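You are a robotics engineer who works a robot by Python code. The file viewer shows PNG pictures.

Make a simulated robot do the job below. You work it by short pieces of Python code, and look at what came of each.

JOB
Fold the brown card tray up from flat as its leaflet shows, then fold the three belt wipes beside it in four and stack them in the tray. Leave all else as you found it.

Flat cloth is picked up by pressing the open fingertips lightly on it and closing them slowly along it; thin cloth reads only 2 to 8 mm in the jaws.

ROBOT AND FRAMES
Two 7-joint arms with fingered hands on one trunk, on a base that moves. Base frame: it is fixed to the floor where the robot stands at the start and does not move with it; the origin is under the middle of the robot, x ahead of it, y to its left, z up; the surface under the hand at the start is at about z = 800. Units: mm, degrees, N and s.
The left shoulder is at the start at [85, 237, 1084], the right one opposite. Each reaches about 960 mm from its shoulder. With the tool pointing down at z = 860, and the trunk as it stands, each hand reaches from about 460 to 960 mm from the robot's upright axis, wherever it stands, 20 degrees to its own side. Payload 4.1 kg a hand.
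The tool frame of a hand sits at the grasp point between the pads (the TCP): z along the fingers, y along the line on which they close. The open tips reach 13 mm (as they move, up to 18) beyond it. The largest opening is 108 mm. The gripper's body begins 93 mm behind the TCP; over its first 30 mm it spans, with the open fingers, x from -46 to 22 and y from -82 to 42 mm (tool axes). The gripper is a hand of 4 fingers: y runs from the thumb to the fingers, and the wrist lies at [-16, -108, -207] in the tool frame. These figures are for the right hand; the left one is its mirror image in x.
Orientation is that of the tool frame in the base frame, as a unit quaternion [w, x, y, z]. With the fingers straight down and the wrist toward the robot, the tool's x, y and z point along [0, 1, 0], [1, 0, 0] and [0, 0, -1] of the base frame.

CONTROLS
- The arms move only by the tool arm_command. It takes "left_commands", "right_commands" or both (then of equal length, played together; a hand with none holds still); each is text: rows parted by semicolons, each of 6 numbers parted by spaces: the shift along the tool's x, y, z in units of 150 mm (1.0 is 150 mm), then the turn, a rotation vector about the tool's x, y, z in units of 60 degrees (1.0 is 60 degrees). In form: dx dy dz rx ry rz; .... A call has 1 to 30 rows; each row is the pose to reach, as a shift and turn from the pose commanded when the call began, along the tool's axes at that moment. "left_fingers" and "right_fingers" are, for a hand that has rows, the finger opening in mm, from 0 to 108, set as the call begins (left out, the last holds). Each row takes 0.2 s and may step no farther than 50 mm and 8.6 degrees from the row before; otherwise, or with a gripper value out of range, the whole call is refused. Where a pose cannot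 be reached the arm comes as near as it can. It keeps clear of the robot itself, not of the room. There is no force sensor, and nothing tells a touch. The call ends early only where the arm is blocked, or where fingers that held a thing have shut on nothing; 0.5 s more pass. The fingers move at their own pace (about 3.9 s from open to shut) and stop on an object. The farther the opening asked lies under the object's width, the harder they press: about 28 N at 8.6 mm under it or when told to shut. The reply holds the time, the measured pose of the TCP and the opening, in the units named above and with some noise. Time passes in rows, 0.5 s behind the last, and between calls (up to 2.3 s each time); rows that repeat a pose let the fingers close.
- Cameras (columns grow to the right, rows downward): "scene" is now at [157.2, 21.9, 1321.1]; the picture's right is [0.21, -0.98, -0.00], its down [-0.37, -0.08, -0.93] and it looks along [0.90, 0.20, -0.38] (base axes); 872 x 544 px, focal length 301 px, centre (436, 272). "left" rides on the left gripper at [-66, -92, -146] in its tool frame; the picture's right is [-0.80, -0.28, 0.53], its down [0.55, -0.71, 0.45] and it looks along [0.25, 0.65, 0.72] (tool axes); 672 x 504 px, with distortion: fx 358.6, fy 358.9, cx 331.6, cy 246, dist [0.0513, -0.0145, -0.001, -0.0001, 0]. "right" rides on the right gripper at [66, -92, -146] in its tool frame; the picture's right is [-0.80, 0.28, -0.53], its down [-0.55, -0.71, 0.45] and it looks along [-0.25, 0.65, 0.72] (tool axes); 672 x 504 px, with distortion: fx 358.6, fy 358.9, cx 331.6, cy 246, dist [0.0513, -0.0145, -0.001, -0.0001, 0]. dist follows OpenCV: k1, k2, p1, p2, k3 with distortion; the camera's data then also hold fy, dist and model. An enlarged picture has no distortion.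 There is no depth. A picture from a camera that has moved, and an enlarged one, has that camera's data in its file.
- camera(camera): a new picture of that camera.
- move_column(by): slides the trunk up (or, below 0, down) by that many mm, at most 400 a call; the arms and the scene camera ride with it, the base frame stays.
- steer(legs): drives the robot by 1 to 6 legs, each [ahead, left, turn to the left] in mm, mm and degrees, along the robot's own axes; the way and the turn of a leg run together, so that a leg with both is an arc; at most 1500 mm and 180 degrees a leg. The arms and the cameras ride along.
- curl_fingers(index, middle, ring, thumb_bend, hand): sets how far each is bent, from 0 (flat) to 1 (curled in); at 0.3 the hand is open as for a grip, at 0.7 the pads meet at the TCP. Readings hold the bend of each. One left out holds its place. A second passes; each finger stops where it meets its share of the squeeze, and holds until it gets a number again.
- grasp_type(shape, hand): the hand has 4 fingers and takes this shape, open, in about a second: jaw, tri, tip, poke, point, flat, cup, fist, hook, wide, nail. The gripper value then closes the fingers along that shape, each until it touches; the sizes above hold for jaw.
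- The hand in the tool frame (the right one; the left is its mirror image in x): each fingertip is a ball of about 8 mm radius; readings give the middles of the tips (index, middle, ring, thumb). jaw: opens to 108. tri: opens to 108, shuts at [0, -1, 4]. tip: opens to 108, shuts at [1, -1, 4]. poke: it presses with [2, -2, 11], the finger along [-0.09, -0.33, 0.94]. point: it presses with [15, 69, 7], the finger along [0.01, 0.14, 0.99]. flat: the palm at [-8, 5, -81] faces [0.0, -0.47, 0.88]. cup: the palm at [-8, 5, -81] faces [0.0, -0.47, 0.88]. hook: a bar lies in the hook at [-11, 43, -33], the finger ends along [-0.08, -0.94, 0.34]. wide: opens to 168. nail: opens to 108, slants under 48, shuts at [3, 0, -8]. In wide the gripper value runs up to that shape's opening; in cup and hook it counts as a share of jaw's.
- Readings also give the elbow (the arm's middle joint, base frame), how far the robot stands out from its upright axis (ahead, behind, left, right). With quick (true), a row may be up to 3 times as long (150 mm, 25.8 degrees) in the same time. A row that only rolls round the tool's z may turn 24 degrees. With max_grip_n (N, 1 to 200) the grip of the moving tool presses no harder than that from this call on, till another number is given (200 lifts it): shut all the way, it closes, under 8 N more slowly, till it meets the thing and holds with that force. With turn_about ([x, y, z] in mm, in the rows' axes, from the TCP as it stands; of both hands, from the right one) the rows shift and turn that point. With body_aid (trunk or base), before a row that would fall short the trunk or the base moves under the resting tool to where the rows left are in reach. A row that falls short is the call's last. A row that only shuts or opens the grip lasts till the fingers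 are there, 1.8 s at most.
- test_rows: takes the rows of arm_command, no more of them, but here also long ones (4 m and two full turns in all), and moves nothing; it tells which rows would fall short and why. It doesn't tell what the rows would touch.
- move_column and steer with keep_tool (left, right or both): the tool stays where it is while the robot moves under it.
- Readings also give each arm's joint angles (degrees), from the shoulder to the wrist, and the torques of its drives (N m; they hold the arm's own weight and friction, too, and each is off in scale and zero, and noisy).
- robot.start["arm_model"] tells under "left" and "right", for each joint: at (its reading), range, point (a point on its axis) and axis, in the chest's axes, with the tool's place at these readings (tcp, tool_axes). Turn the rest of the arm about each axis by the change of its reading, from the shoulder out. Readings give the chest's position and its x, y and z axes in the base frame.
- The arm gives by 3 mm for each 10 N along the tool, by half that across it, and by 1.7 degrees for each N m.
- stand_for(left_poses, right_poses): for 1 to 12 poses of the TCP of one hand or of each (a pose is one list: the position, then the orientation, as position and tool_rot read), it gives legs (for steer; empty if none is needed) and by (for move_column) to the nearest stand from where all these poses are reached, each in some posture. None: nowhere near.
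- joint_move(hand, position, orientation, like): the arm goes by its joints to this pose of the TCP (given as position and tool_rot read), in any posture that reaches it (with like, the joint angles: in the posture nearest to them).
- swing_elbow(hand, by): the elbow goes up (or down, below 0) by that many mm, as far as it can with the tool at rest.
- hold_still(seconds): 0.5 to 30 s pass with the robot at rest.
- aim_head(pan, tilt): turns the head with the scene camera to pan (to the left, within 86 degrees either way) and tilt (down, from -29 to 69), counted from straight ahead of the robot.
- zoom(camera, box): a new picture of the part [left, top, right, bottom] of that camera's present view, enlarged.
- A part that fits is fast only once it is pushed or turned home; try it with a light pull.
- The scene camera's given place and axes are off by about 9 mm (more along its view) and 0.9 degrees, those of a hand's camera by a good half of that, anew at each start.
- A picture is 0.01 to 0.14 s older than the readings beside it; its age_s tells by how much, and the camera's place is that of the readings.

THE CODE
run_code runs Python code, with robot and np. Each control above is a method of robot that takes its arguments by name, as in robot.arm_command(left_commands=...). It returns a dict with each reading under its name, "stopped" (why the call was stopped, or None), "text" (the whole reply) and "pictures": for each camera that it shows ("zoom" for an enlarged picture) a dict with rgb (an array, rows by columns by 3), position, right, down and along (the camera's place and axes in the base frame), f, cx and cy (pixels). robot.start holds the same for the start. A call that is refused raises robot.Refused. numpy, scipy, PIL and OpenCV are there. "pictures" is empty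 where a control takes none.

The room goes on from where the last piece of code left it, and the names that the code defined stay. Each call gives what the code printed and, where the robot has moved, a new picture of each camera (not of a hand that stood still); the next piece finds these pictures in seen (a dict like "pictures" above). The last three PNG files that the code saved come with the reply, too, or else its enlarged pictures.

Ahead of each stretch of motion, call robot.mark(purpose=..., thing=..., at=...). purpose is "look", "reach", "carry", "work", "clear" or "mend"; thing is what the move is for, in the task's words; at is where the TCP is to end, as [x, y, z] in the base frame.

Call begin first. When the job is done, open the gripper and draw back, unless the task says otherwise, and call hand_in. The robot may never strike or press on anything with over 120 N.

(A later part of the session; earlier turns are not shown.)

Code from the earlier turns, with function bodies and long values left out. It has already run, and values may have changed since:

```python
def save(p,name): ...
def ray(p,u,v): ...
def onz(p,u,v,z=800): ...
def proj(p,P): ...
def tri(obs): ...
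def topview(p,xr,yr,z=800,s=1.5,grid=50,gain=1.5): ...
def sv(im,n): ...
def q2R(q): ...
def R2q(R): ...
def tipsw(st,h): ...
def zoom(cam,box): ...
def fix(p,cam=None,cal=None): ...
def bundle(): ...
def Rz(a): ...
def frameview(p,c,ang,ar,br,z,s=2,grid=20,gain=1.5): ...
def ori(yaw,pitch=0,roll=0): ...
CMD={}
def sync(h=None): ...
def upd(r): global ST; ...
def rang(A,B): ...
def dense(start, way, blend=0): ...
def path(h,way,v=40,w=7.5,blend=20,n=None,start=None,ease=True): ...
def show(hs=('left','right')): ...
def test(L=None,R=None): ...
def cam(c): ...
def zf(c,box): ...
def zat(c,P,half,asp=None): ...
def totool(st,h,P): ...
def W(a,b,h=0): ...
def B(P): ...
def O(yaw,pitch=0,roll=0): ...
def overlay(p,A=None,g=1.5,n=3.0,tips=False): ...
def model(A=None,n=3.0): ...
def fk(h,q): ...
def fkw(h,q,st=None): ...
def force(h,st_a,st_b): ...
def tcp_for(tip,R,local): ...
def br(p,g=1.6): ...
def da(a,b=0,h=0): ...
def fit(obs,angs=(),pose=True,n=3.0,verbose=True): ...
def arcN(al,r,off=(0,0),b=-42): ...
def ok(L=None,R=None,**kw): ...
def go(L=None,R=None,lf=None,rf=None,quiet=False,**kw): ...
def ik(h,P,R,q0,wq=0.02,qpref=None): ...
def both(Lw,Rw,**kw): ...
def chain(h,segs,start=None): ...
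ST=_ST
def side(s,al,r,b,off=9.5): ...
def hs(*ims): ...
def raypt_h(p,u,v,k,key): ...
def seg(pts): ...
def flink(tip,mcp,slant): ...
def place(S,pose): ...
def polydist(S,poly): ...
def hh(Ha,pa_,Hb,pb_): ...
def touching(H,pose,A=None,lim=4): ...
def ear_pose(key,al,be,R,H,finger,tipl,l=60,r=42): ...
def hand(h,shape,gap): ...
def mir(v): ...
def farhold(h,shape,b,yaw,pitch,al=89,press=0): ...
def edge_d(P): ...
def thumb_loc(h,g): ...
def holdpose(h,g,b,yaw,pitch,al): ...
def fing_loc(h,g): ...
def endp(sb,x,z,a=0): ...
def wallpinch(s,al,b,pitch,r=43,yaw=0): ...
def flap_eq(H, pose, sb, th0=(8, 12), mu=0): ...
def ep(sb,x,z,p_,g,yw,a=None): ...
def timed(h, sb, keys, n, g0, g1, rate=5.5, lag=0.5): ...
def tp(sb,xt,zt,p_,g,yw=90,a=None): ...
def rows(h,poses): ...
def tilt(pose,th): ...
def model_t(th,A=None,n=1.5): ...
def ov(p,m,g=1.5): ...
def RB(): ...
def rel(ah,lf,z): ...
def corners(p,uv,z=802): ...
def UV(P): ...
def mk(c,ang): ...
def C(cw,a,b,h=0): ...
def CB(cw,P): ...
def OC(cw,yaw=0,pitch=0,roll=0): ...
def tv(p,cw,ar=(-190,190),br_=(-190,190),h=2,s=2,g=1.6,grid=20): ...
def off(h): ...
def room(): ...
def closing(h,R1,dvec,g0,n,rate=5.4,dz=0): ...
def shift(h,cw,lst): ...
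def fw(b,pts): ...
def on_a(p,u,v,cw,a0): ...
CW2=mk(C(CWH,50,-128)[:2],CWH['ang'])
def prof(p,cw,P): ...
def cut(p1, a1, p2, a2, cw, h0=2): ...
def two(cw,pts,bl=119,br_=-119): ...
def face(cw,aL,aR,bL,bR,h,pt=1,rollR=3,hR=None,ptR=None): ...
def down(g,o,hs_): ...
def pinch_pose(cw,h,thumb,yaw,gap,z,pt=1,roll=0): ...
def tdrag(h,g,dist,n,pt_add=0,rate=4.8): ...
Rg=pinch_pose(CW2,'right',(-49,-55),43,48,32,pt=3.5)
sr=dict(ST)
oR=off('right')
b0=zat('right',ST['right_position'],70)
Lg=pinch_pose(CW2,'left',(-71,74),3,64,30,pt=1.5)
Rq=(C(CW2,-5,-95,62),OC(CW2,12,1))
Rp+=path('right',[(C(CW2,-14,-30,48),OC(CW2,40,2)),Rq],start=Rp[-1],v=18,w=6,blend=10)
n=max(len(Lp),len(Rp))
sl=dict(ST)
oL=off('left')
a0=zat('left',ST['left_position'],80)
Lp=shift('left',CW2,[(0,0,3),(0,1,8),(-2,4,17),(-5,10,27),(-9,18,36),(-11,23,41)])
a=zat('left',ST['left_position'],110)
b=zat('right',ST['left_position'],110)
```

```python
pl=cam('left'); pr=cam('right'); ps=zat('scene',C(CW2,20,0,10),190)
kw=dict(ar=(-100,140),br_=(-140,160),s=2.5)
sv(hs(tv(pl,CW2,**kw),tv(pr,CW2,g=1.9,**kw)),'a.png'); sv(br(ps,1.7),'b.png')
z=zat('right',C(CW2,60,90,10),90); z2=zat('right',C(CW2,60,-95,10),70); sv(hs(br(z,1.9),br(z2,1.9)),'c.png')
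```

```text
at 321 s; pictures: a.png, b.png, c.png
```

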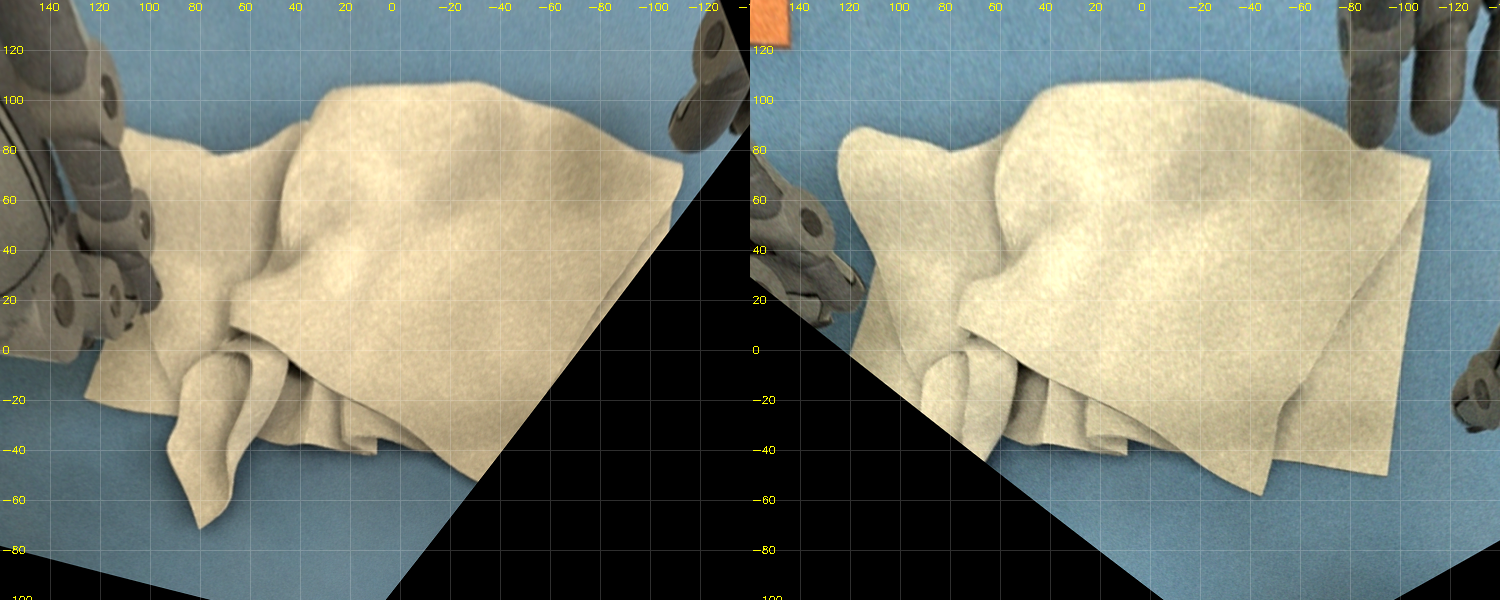

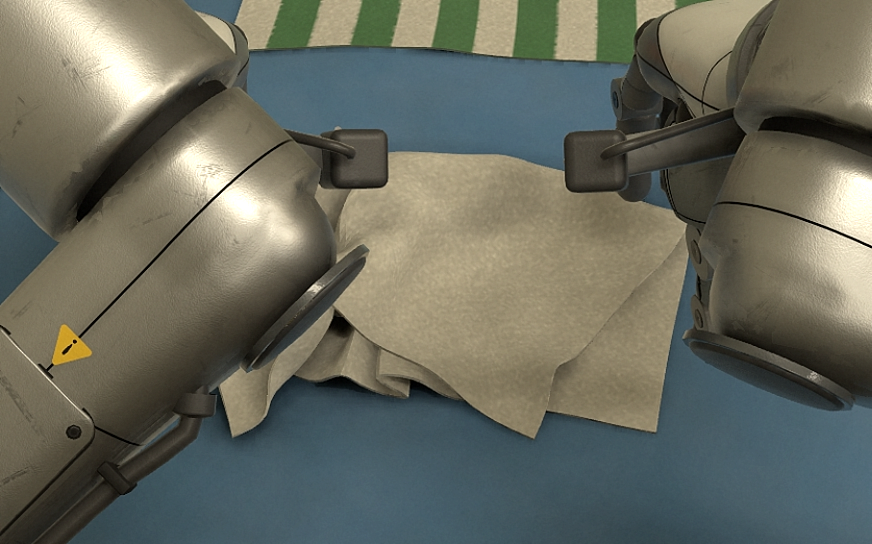

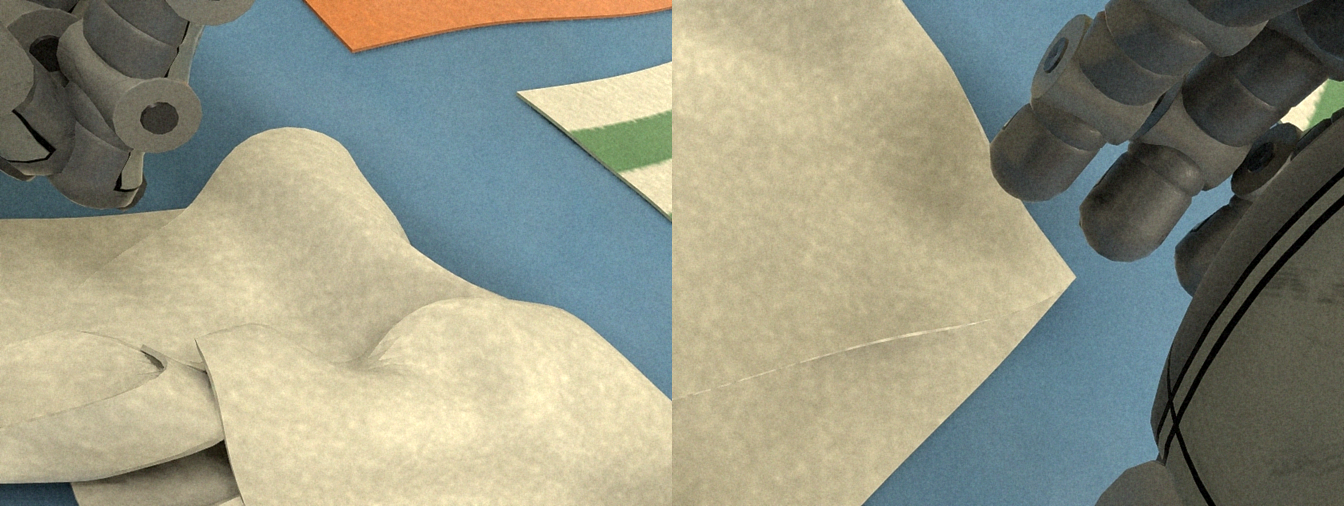

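```python
sv(hs(tv(ps,CW2,**kw),tv(pr,CW2,g=1.9,**kw)),'a.png')
print(CB(CW2,ps['position']),CB(CW2,pr['position']),CB(CW2,pl['position']))
print(CB(CW2,tri([(z2,1075-672,277),(pl,655,54)])[0]))
```

```text
[[-528.20132746  -26.98580468  622.58817548]] [[-115.33007927  -52.6766182   207.61300634]] [[-106.94469775   30.44125965  199.38210713]]
[[  62.3516824  -108.05971851   12.21818946]]
at 321 s; pictures: a.png
```

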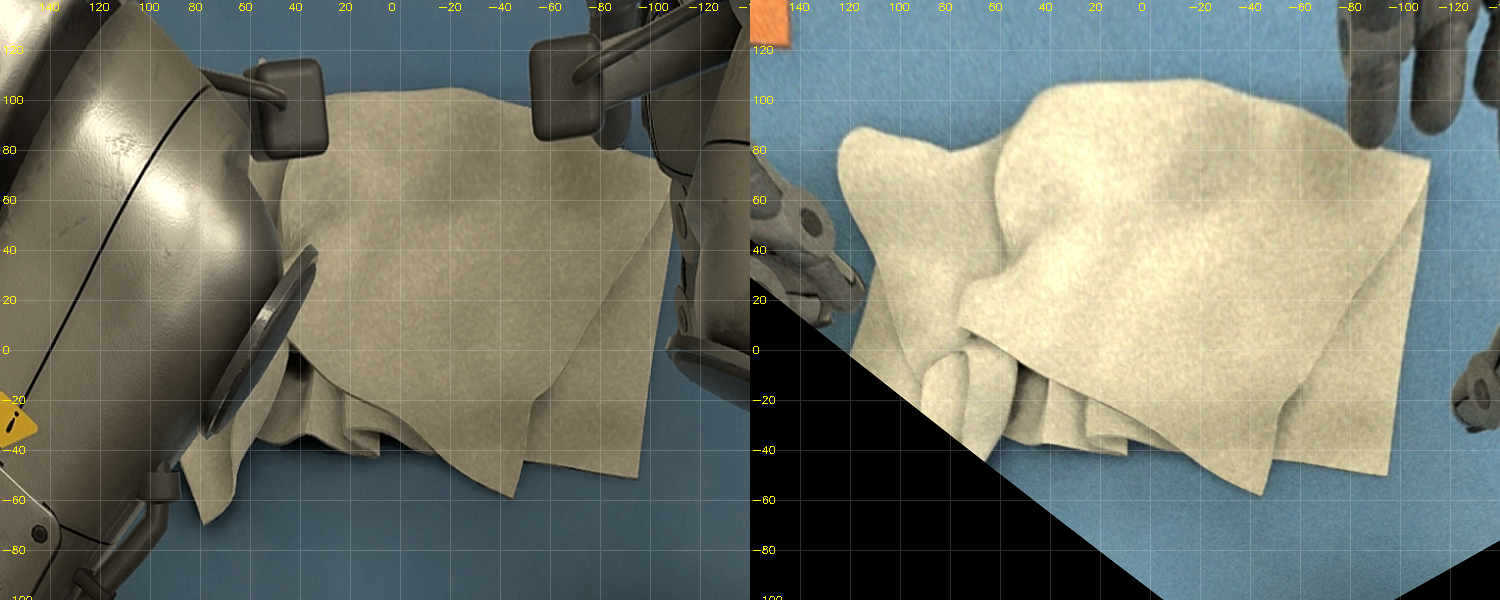

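```python
import inspect
ps=cam('scene'); pl=cam('left'); pr=cam('right')
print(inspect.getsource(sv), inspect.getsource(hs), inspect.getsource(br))
z=zat('scene',C(CW2,10,0,0),220)
sv(np.vstack([ps['rgb'],z['rgb']]),'a.png') if False else None
from PIL import Image
Image.fromarray(np.vstack([ps['rgb'],z['rgb']])).save('a.png')
Image.fromarray(np.hstack([pl['rgb'],pr['rgb']])).save('b.png')
Image.fromarray(tv(z,CW2,(-160,160),(-200,200),h=2,s=2.5,g=1.2)).save('c.png')
show(); room()
```

```text
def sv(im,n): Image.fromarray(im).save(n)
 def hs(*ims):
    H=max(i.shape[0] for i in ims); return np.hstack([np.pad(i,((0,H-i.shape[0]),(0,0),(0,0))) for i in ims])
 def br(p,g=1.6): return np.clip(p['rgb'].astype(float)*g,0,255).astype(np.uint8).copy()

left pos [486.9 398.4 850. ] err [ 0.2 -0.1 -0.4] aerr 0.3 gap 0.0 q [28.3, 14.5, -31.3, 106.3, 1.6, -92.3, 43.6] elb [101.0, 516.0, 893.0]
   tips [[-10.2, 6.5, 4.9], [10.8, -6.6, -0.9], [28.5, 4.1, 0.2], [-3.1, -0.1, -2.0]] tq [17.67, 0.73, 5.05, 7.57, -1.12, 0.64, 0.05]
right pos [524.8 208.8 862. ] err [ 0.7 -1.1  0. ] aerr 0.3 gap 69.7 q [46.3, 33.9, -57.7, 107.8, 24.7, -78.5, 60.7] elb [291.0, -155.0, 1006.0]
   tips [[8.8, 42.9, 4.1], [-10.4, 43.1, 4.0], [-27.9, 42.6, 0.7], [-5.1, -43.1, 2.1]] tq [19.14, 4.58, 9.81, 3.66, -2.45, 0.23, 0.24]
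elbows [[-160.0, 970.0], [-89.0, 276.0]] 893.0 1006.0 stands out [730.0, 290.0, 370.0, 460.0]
at 321 s; pictures: a.png, b.png, c.png
```

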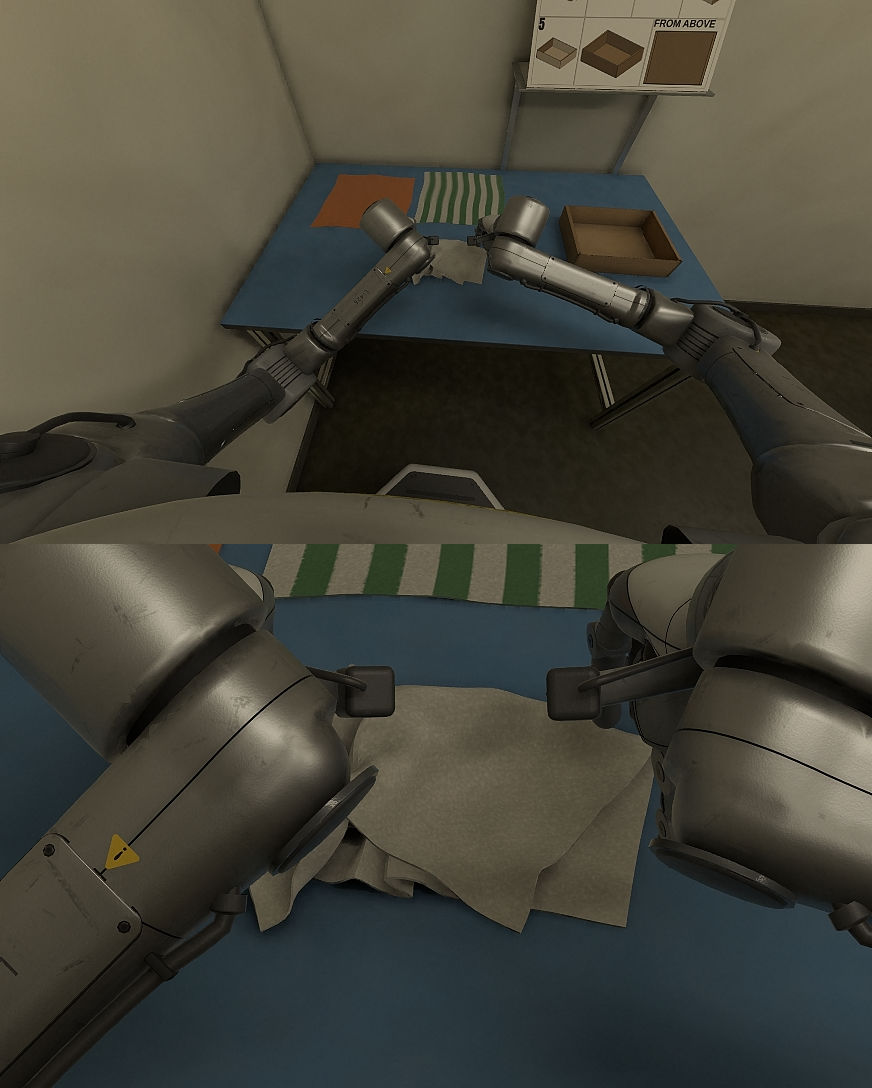

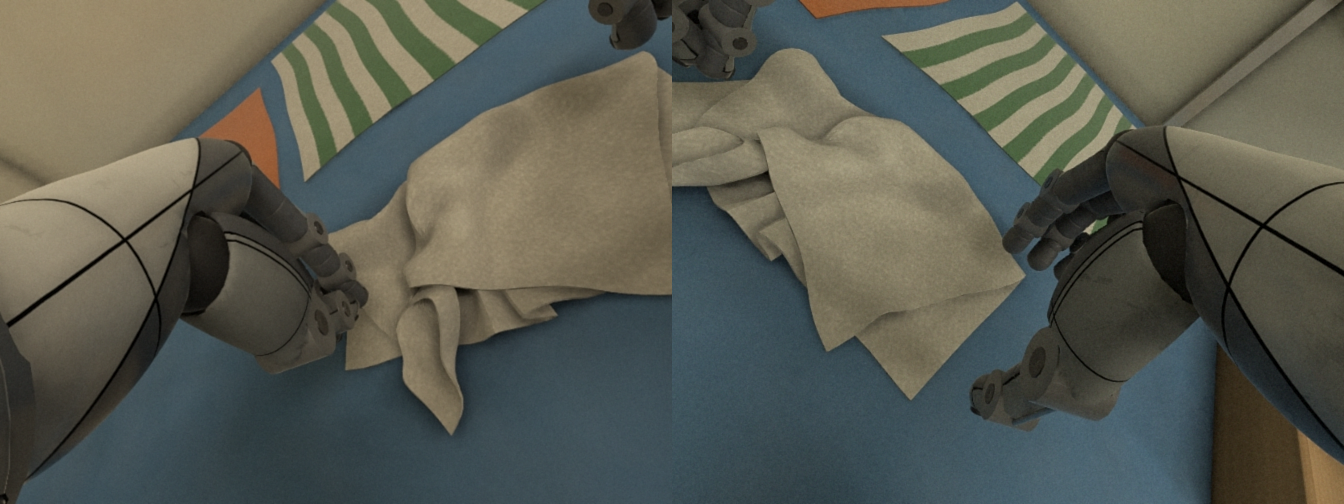

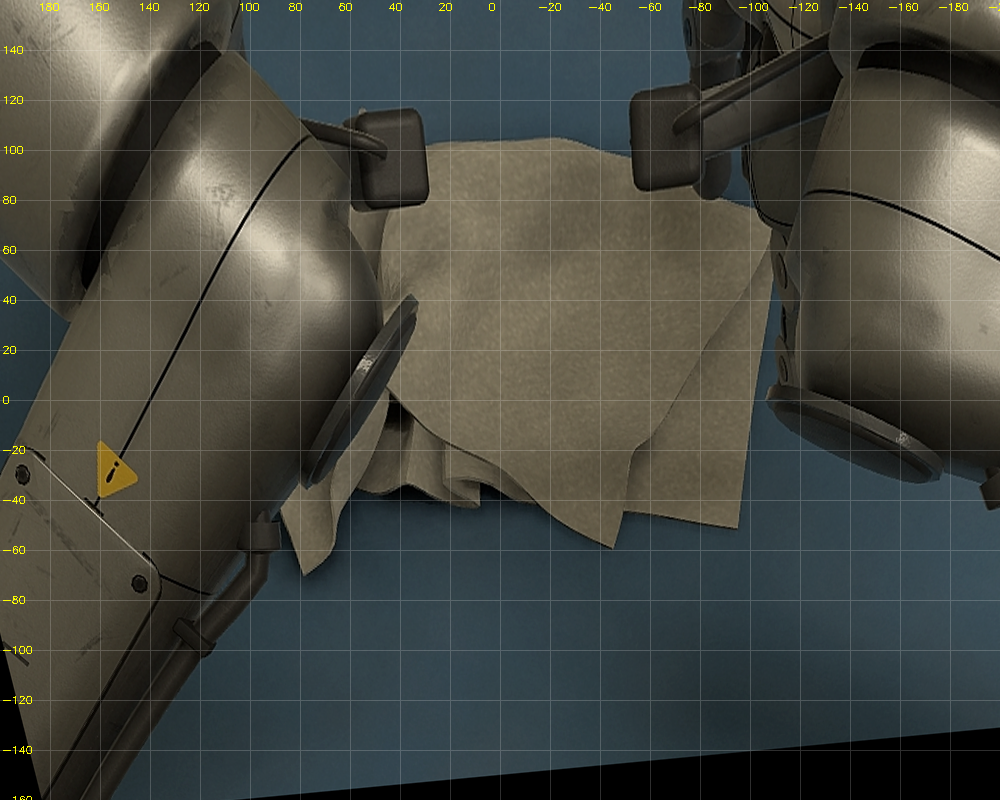

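```python
z1=zat('right',C(CW2,50,90,10),110); z2=zat('right',C(CW2,50,-70,5),80); z3=zat('left',C(CW2,40,80,10),80); z4=zat('left',C(CW2,50,-70,10),80)
sv(np.vstack([hs(br(z1,1.3),br(z2,1.3)),hs(br(z3,1.3),br(z4,1.3))]),'a.png')
sv(hs(tv(pr,CW2,(-100,130),(-140,160),h=10,s=2.5,g=1.3),tv(pl,CW2,(-100,130),(-140,160),h=10,s=2.5,g=1.3)),'b.png')
print(robot.start['arm_model']['right'])
```

```text
{'at': [54.3, 77.18, -21.46, 113.96, -106.16, 91.29, -136.78], 'range': [[-66.0, 170.0], [-23.0, 147.0], [-147.0, 147.0], [2.0, 144.0], [-164.0, 164.0], [-115.0, 115.0], [-172.0, 172.0]], 'point': [[65.9, -165.3, 0.6], [83.5, -236.2, 9.4], [130.2, -341.1, 6.9], [264.2, -575.1, 16.9], [345.8, -524.7, 71.2], [437.1, -323.4, 147.4], [470.5, -323.4, 103.7]], 'axis': [[-0.0011, -0.9552, 0.2959], [-0.5806, -0.2403, -0.7779], [0.4062, -0.9136, -0.021], [-0.4443, -0.2175, 0.8691], [0.5648, 0.6851, 0.4601], [-0.5444, 0.7283, -0.4162], [0.6073, 0.0, -0.7944]], 'slides': [False, False, False, False, False, False, False], 'tcp': [546.8, -307.2, -58.8], 'tool_axes': [[-0.0004, 1.0, -0.0004], [1.0, 0.0004, 0.0069], [0.0069, -0.0004, -1.0]]}
at 321 s; pictures: a.png, b.png
```

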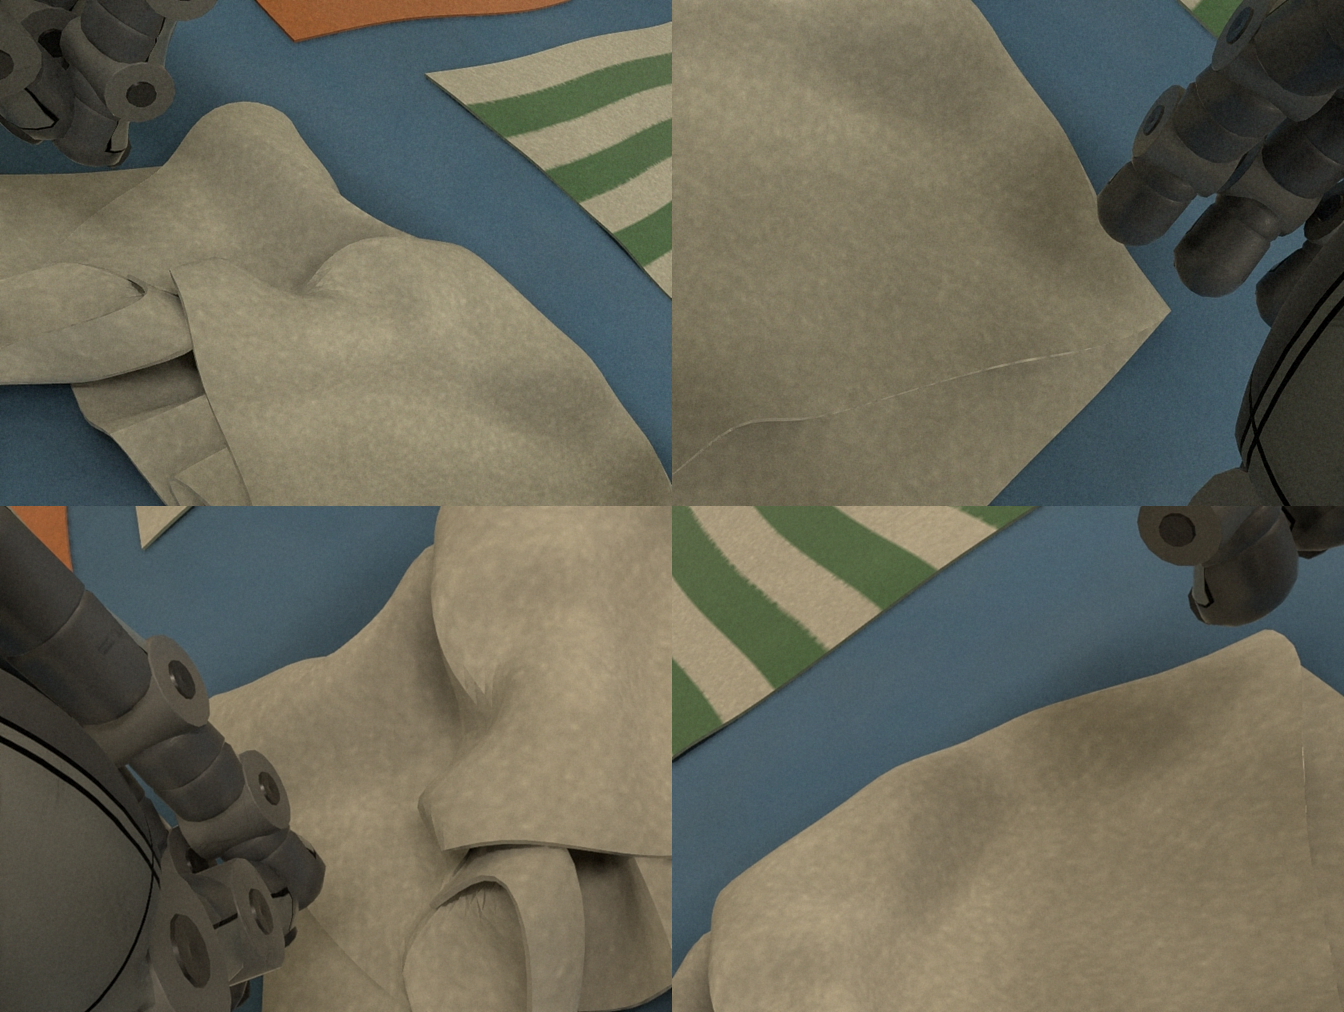

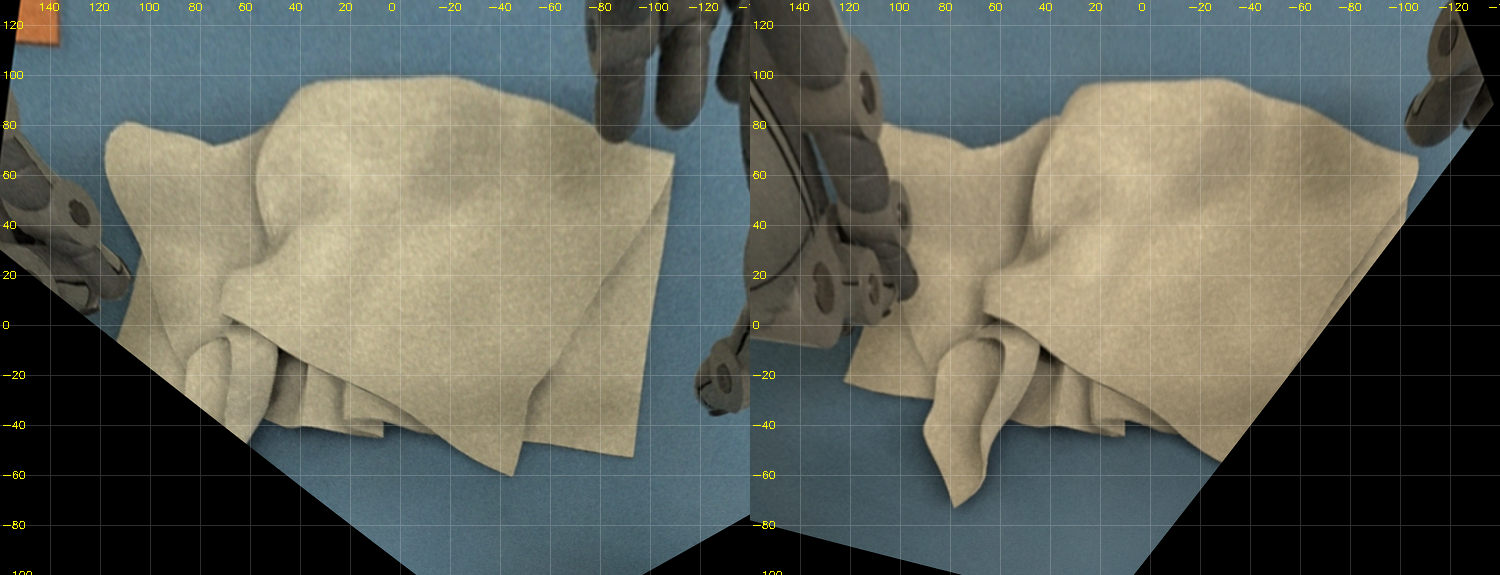

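```python
for yl,yr,rl,rr in [(-10,-22,0,0),(-14,-22,0,0),(-14,-20,-3,3),(-14,-20,3,-3)]:
    gL=(C(CW2,65,92,12),OC(CW2,yl,0,rl)); gR=(C(CW2,61,-83,12),OC(CW2,yr,0,rr))
    print(yl,yr,rl,rr,'hh',hh(hand('left','jaw',56),gL,hand('right','jaw',56),gR).round(1), 'zdir',(gL[1][:,2]@Rz(CW2['ang'])).round(2),(gR[1][:,2]@Rz(CW2['ang'])).round(2))
gL=(C(CW2,65,92,12),OC(CW2,-12,0,-3)); gR=(C(CW2,61,-83,12),OC(CW2,-20,0,3))
up=np.array([0,0,33.])
Lp,Rp=both([(gL[0]+up,gL[1])],[(gR[0]+up,gR[1])],v=14,w=5)
print(len(Lp),[hh(hand('left','jaw',56),a,hand('right','jaw',56),b).round(0) for a,b in zip(Lp,Rp)])
print(ok(Lp+[gL],Rp+[gR]))
```

```text
-10 -22 0 0 hh -5.7 zdir [ 0.  0. -1.] [ 0.  0. -1.]
-14 -22 0 0 hh 1.4 zdir [ 0.  0. -1.] [ 0.  0. -1.]
-14 -20 -3 3 hh 9.1 zdir [-0.01 -0.05 -1.  ] [ 0.02  0.05 -1.  ]
-14 -20 3 -3 hh -4.3 zdir [ 0.01  0.05 -1.  ] [-0.02 -0.05 -1.  ]
8 [np.float64(20.0), np.float64(14.0), np.float64(10.0), np.float64(6.0), np.float64(4.0), np.float64(3.0), np.float64(4.0), np.float64(5.0)]
(True, ['every row is in reach'])
at 321 s; pictures: scene
```

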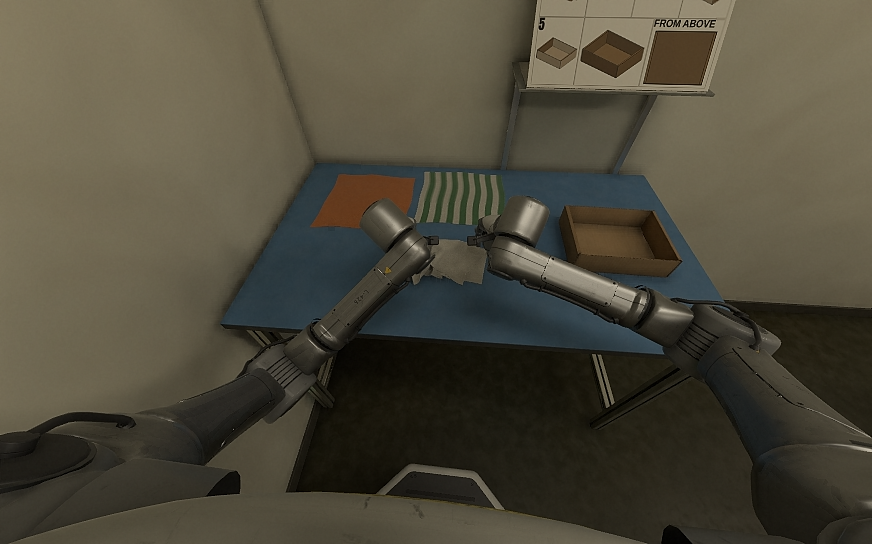

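```python
for yl,yr,rl,rr in [(-14,-18,-6,6),(-14,-18,-7,7),(-14,-20,-8,8),(-12,-18,-8,8)]:
    gL=(C(CW2,65,92,12),OC(CW2,yl,0,rl)); gR=(C(CW2,61,-83,12),OC(CW2,yr,0,rr))
    Lp,Rp=both([(gL[0]+up,gL[1])],[(gR[0]+up,gR[1])],v=14,w=5)
    print(yl,yr,rl,rr,[float(hh(hand('left','jaw',56),a,hand('right','jaw',56),b).round(0)) for a,b in zip(Lp,Rp)],ok(Lp+[gL],Rp+[gR])[0])
tl=np.array([[9,35.7,4],[-10,35.7,4],[-28,35.7,0.5],[-3.4,-35.7,2.3]])
print(CB(CW2,gR[0]+tl@gR[1].T).round(1)); print(CB(CW2,gL[0]+(tl*[-1,1,1])@gL[1].T).round(1))
```

```text
-14 -18 -6 6 [22.0, 19.0, 18.0, 17.0, 18.0, 19.0, 21.0, 22.0] True
-14 -18 -7 7 [22.0, 21.0, 20.0, 20.0, 21.0, 23.0, 26.0, 27.0] True
-14 -20 -8 8 [22.0, 21.0, 21.0, 21.0, 23.0, 25.0, 28.0, 30.0] True
-12 -18 -8 8 [22.0, 21.0, 21.0, 21.0, 22.0, 24.0, 26.0, 28.0] True
[[  97.9  -85.     9.3]
 [  92.1 -102.9    6.6]
 [  86.4 -120.3    7.6]
 [  26.1  -74.9    9.2]]
[[ 98.   75.3   9.3]
 [101.9  93.7   6.6]
 [105.7 111.6   7.6]
 [ 30.7 102.4   9.2]]
at 321 s; pictures: scene
```

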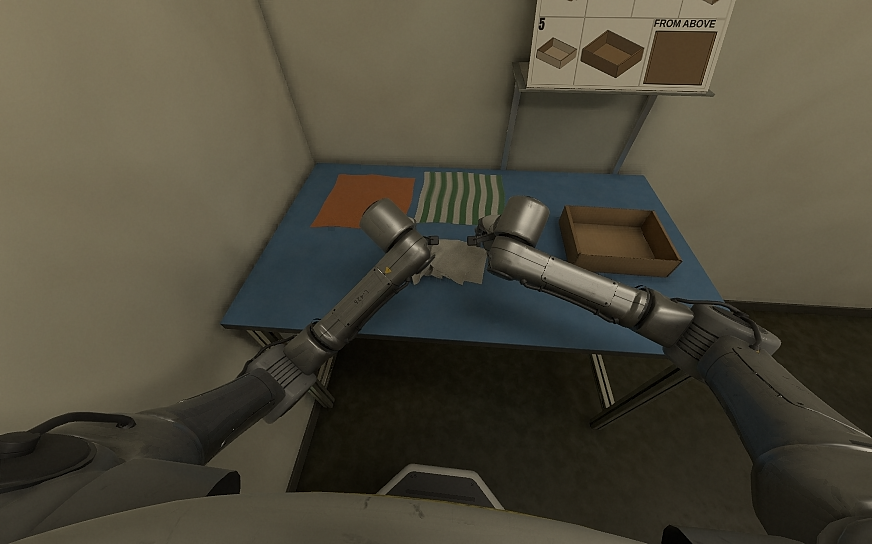

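```python
gL=(C(CW2,65,87,11.5),OC(CW2,0,0,0))
robot.mark(purpose='mend',thing='white belt wipe',at=gL[0].round().tolist())
Lp=path('left',[(C(CW2,62,89,56),gL[1]),(C(CW2,65,87,38),gL[1])],v=12,w=5,blend=12)
print(len(Lp),min(hh(hand('left','jaw',56),a,hand('right','jaw',70),CMD['right']) for a in Lp+[gL]))
go(L=Lp,lf=56); sl=ST; oL=off('left'); print(oL)
pl=cam('left'); z1=zat('right',C(CW2,60,90,10),80); z3=zat('left',C(CW2,60,90,10),80)
sv(hs(br(z1,1.3),br(z3,1.3)),'a.png'); sv(tv(pl,CW2,(-60,130),(0,160),h=8,s=4,g=1.3),'b.png')
```

```text
9 23.55419953761671
TEXT: ["left joints allow a turn about the tool's z of: [120.0, -60.0]"]
left pos [564.6 400.1 837.2] err [ 0.2 -0.6 -0.8] aerr 0.6 gap 55.9 q [37.1, 13.2, -29.8, 88.8, 7.3, -83.3, 39.9] elb [154.0, 505.0, 927.0]
   tips [[-9.1, 35.7, 4.2], [10.6, 34.5, 4.4], [28.1, 36.3, -0.5], [4.6, -37.5, 3.1]] tq [20.77, 2.57, 4.95, 9.15, -1.36, 0.77, 0.13]
[ 0.17167502 -0.56414946 -0.8       ]
at 324 s; pictures: scene, left, a.png, b.png
```

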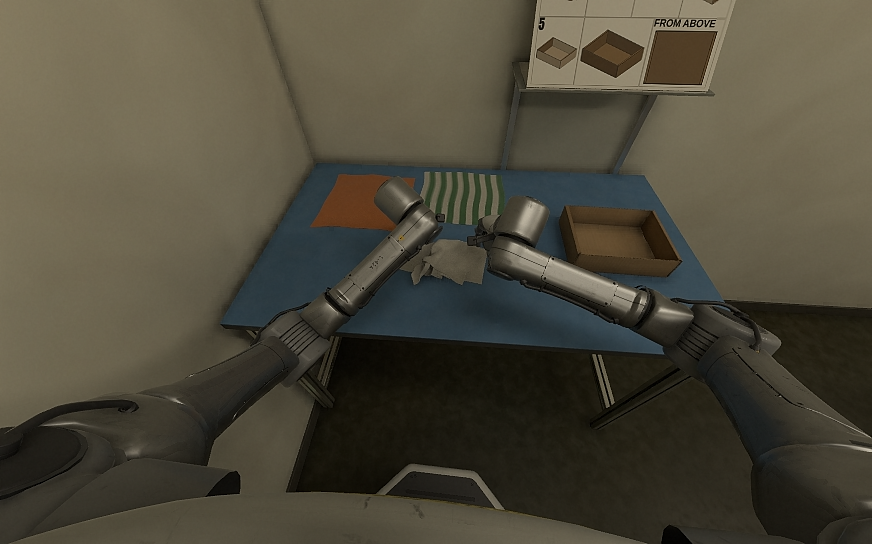

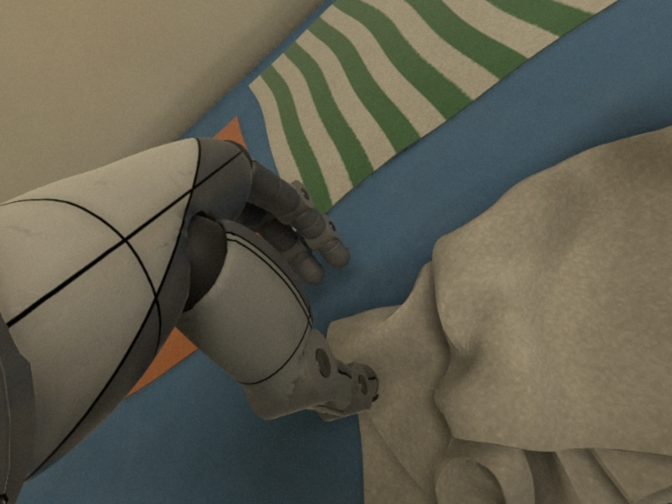

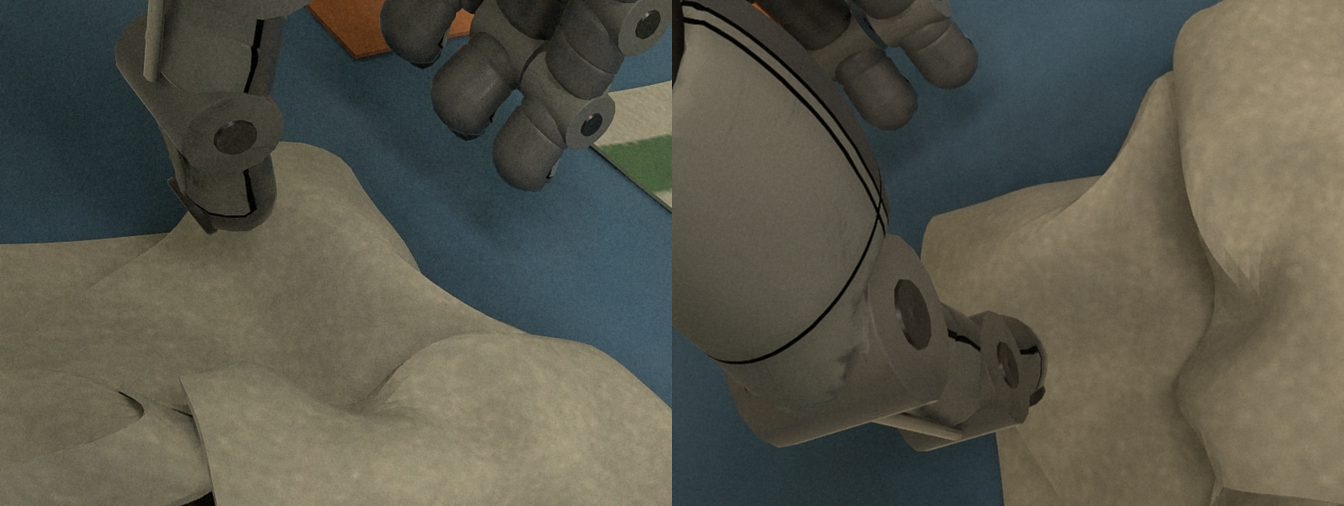

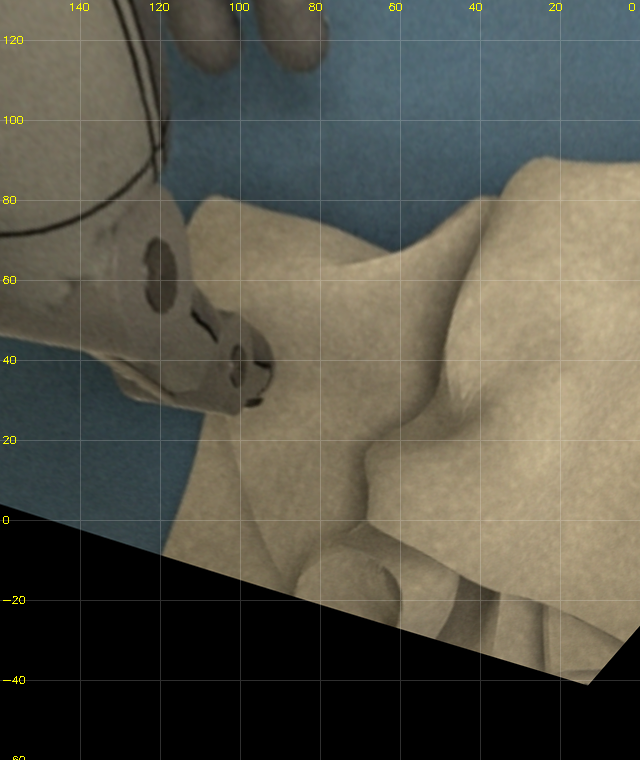

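```python
gL=(C(CW2,62,88,11.5),OC(CW2,0,0,0))
robot.mark(purpose='reach',thing='white belt wipe',at=gL[0].round().tolist())
go(L=down(gL,oL,[28,19,14,11.5]),quiet=True); print(force('left',sl,ST),CB(CW2,tipsw(ST,'left')).round(1))
go(L=tdrag('left',56,8,13),lf=0)
print(force('left',sl,ST))
z1=zat('right',C(CW2,60,90,10),80); z3=zat('left',C(CW2,60,90,10),80)
sv(hs(br(z1,1.3),br(z3,1.3)),'a.png')
```

```text
TEXT: ["left joints allow a turn about the tool's z of: [120.0, -60.0]"]
[-1.3  0.9  4.2] [[ 97.9  79.    9.1]
 [ 96.6  98.7   9. ]
 [ 98.3 116.1  14.1]
 [ 24.6  92.2  10.4]]
TEXT: ["left joints allow a turn about the tool's z of: [110.0, -60.0]"]
left pos [568.6 402.1 813.5] err [-0.4 -0.9  1.2] aerr 0.6 gap 0.0 q [36.4, 12.8, -30.4, 85.3, 6.7, -79.5, 39.9] elb [150.0, 502.0, 923.0]
   tips [[-9.0, -0.3, 2.7], [12.7, -2.1, 2.8], [27.9, -1.1, 0.1], [-0.5, -12.0, 2.0]] tq [18.95, 1.59, 4.6, 7.18, -1.04, 1.04, 0.1]
[-4.3  0.2  5.6]
at 330 s; pictures: scene, left, a.png
```

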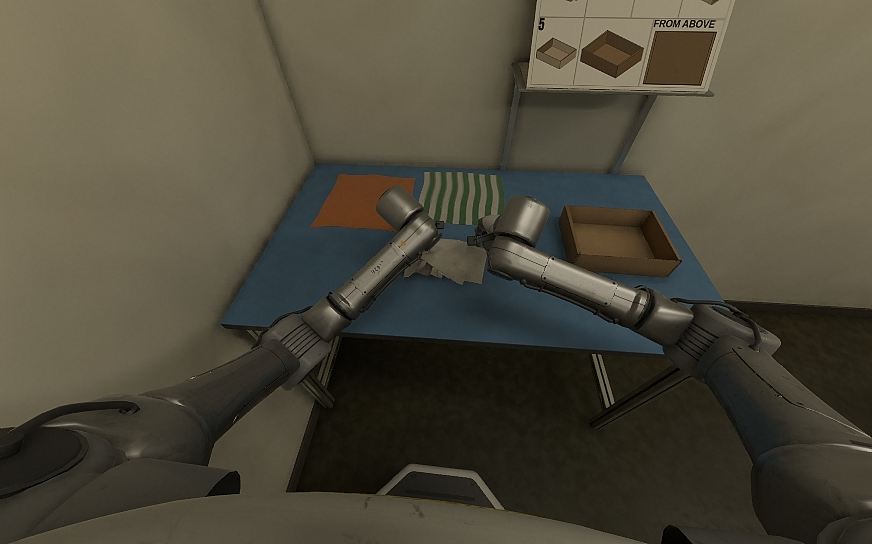

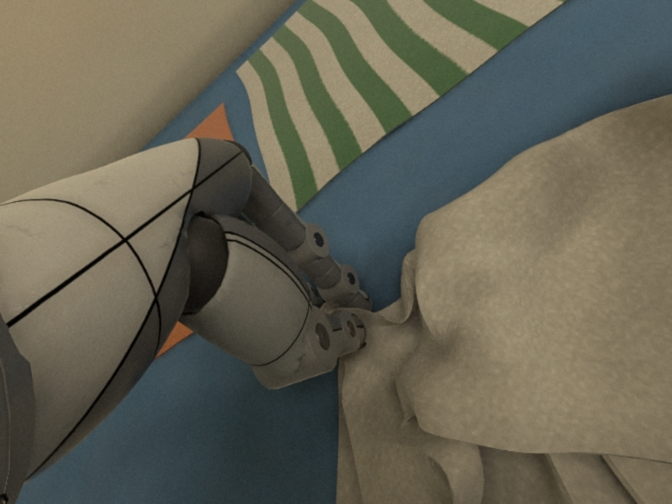

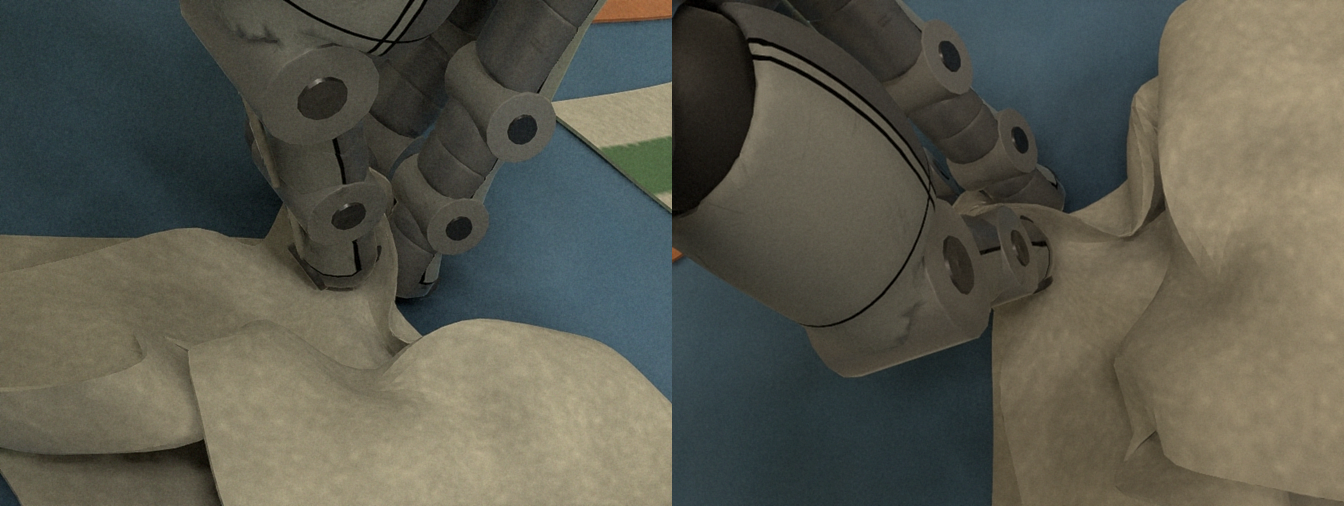

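```python
gR=(C(CW2,61,-83,11.5),OC(CW2,-20,0,2))
Lp,Rp=both([(C(CW2,68,98,27),OC(CW2,-3,0,0)),(C(CW2,64,122,34),OC(CW2,-10,0,0))],[(C(CW2,45,-88,54),OC(CW2,-12,0,2)),(C(CW2,61,-83,36),gR[1])],v=13,w=5,blend=10)
print(len(Lp),[float(hh(hand('left','jaw',0),a,hand('right','jaw',56),b).round(0)) for a,b in zip(Lp+[Lp[-1]],Rp+[gR])])
```

```text
8 [62.0, 46.0, 31.0, 20.0, 15.0, 13.0, 16.0, 20.0, 22.0]
at 330 s; pictures: none, as the robot has not moved
```

```python
Lp,Rp=both([(C(CW2,67,101,27),OC(CW2,-4,0,-2)),(C(CW2,64,122,34),OC(CW2,-10,0,-4))],[(C(CW2,45,-88,54),OC(CW2,-10,0,2)),(C(CW2,61,-83,36),gR[1])],v=13,w=5,blend=10)
cl=[float(hh(hand('left','jaw',0),a,hand('right','jaw',56),b).round(0)) for a,b in zip(Lp+[Lp[-1]],Rp+[gR])]; print(cl); assert min(cl)>=15
robot.mark(purpose='mend',thing='white belt wipe',at=gR[0].round().tolist())
go(L=Lp,R=Rp,rf=56); sr=ST; oR=off('right'); print(oR)
pr=cam('right'); z1=zat('right',C(CW2,60,-85,10),70); z3=zat('left',C(CW2,60,-85,10),70)
sv(hs(br(z1,1.3),br(z3,1.3)),'a.png'); sv(tv(pr,CW2,(-60,130),(-140,40),h=8,s=4,g=1.3),'b.png')
```

```text
[63.0, 48.0, 35.0, 26.0, 22.0, 21.0, 25.0, 28.0, 32.0]
TEXT: ["left joints allow a turn about the tool's z of: [110.0, -40.0]", "right joints allow a turn about the tool's z of: [40.0, -140.0]"]
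left pos [557.8 435.  833.4] err [-0.1 -0.1 -0.6] aerr 0.1 gap 0.0 q [34.5, 19.2, -25.8, 92.1, 20.3, -77.3, 28.4] elb [135.0, 546.0, 927.0]
   tips [[-9.1, 0.6, 3.5], [10.4, -2.6, 2.8], [27.8, -0.1, 0.9], [-0.9, -11.2, 1.4]] tq [20.97, 4.4, 5.13, 8.27, -1.17, 0.8, 0.14]
right pos [588.  231.3 836.5] err [ 0.6 -0.9  0.5] aerr 0.3 gap 56.4 q [50.1, 20.2, -56.0, 86.3, 15.7, -88.8, 82.8] elb [301.0, -61.0, 993.0]
   tips [[9.3, 35.6, 3.9], [-9.7, 35.5, 3.9], [-27.1, 35.5, 1.4], [-2.9, -36.4, 3.5]] tq [21.15, 4.31, 8.04, 4.3, -2.63, 0.17, 0.2]
[ 0.63445881 -0.87117004  0.5       ]
at 332 s; pictures: scene, right, left, a.png, b.png
```

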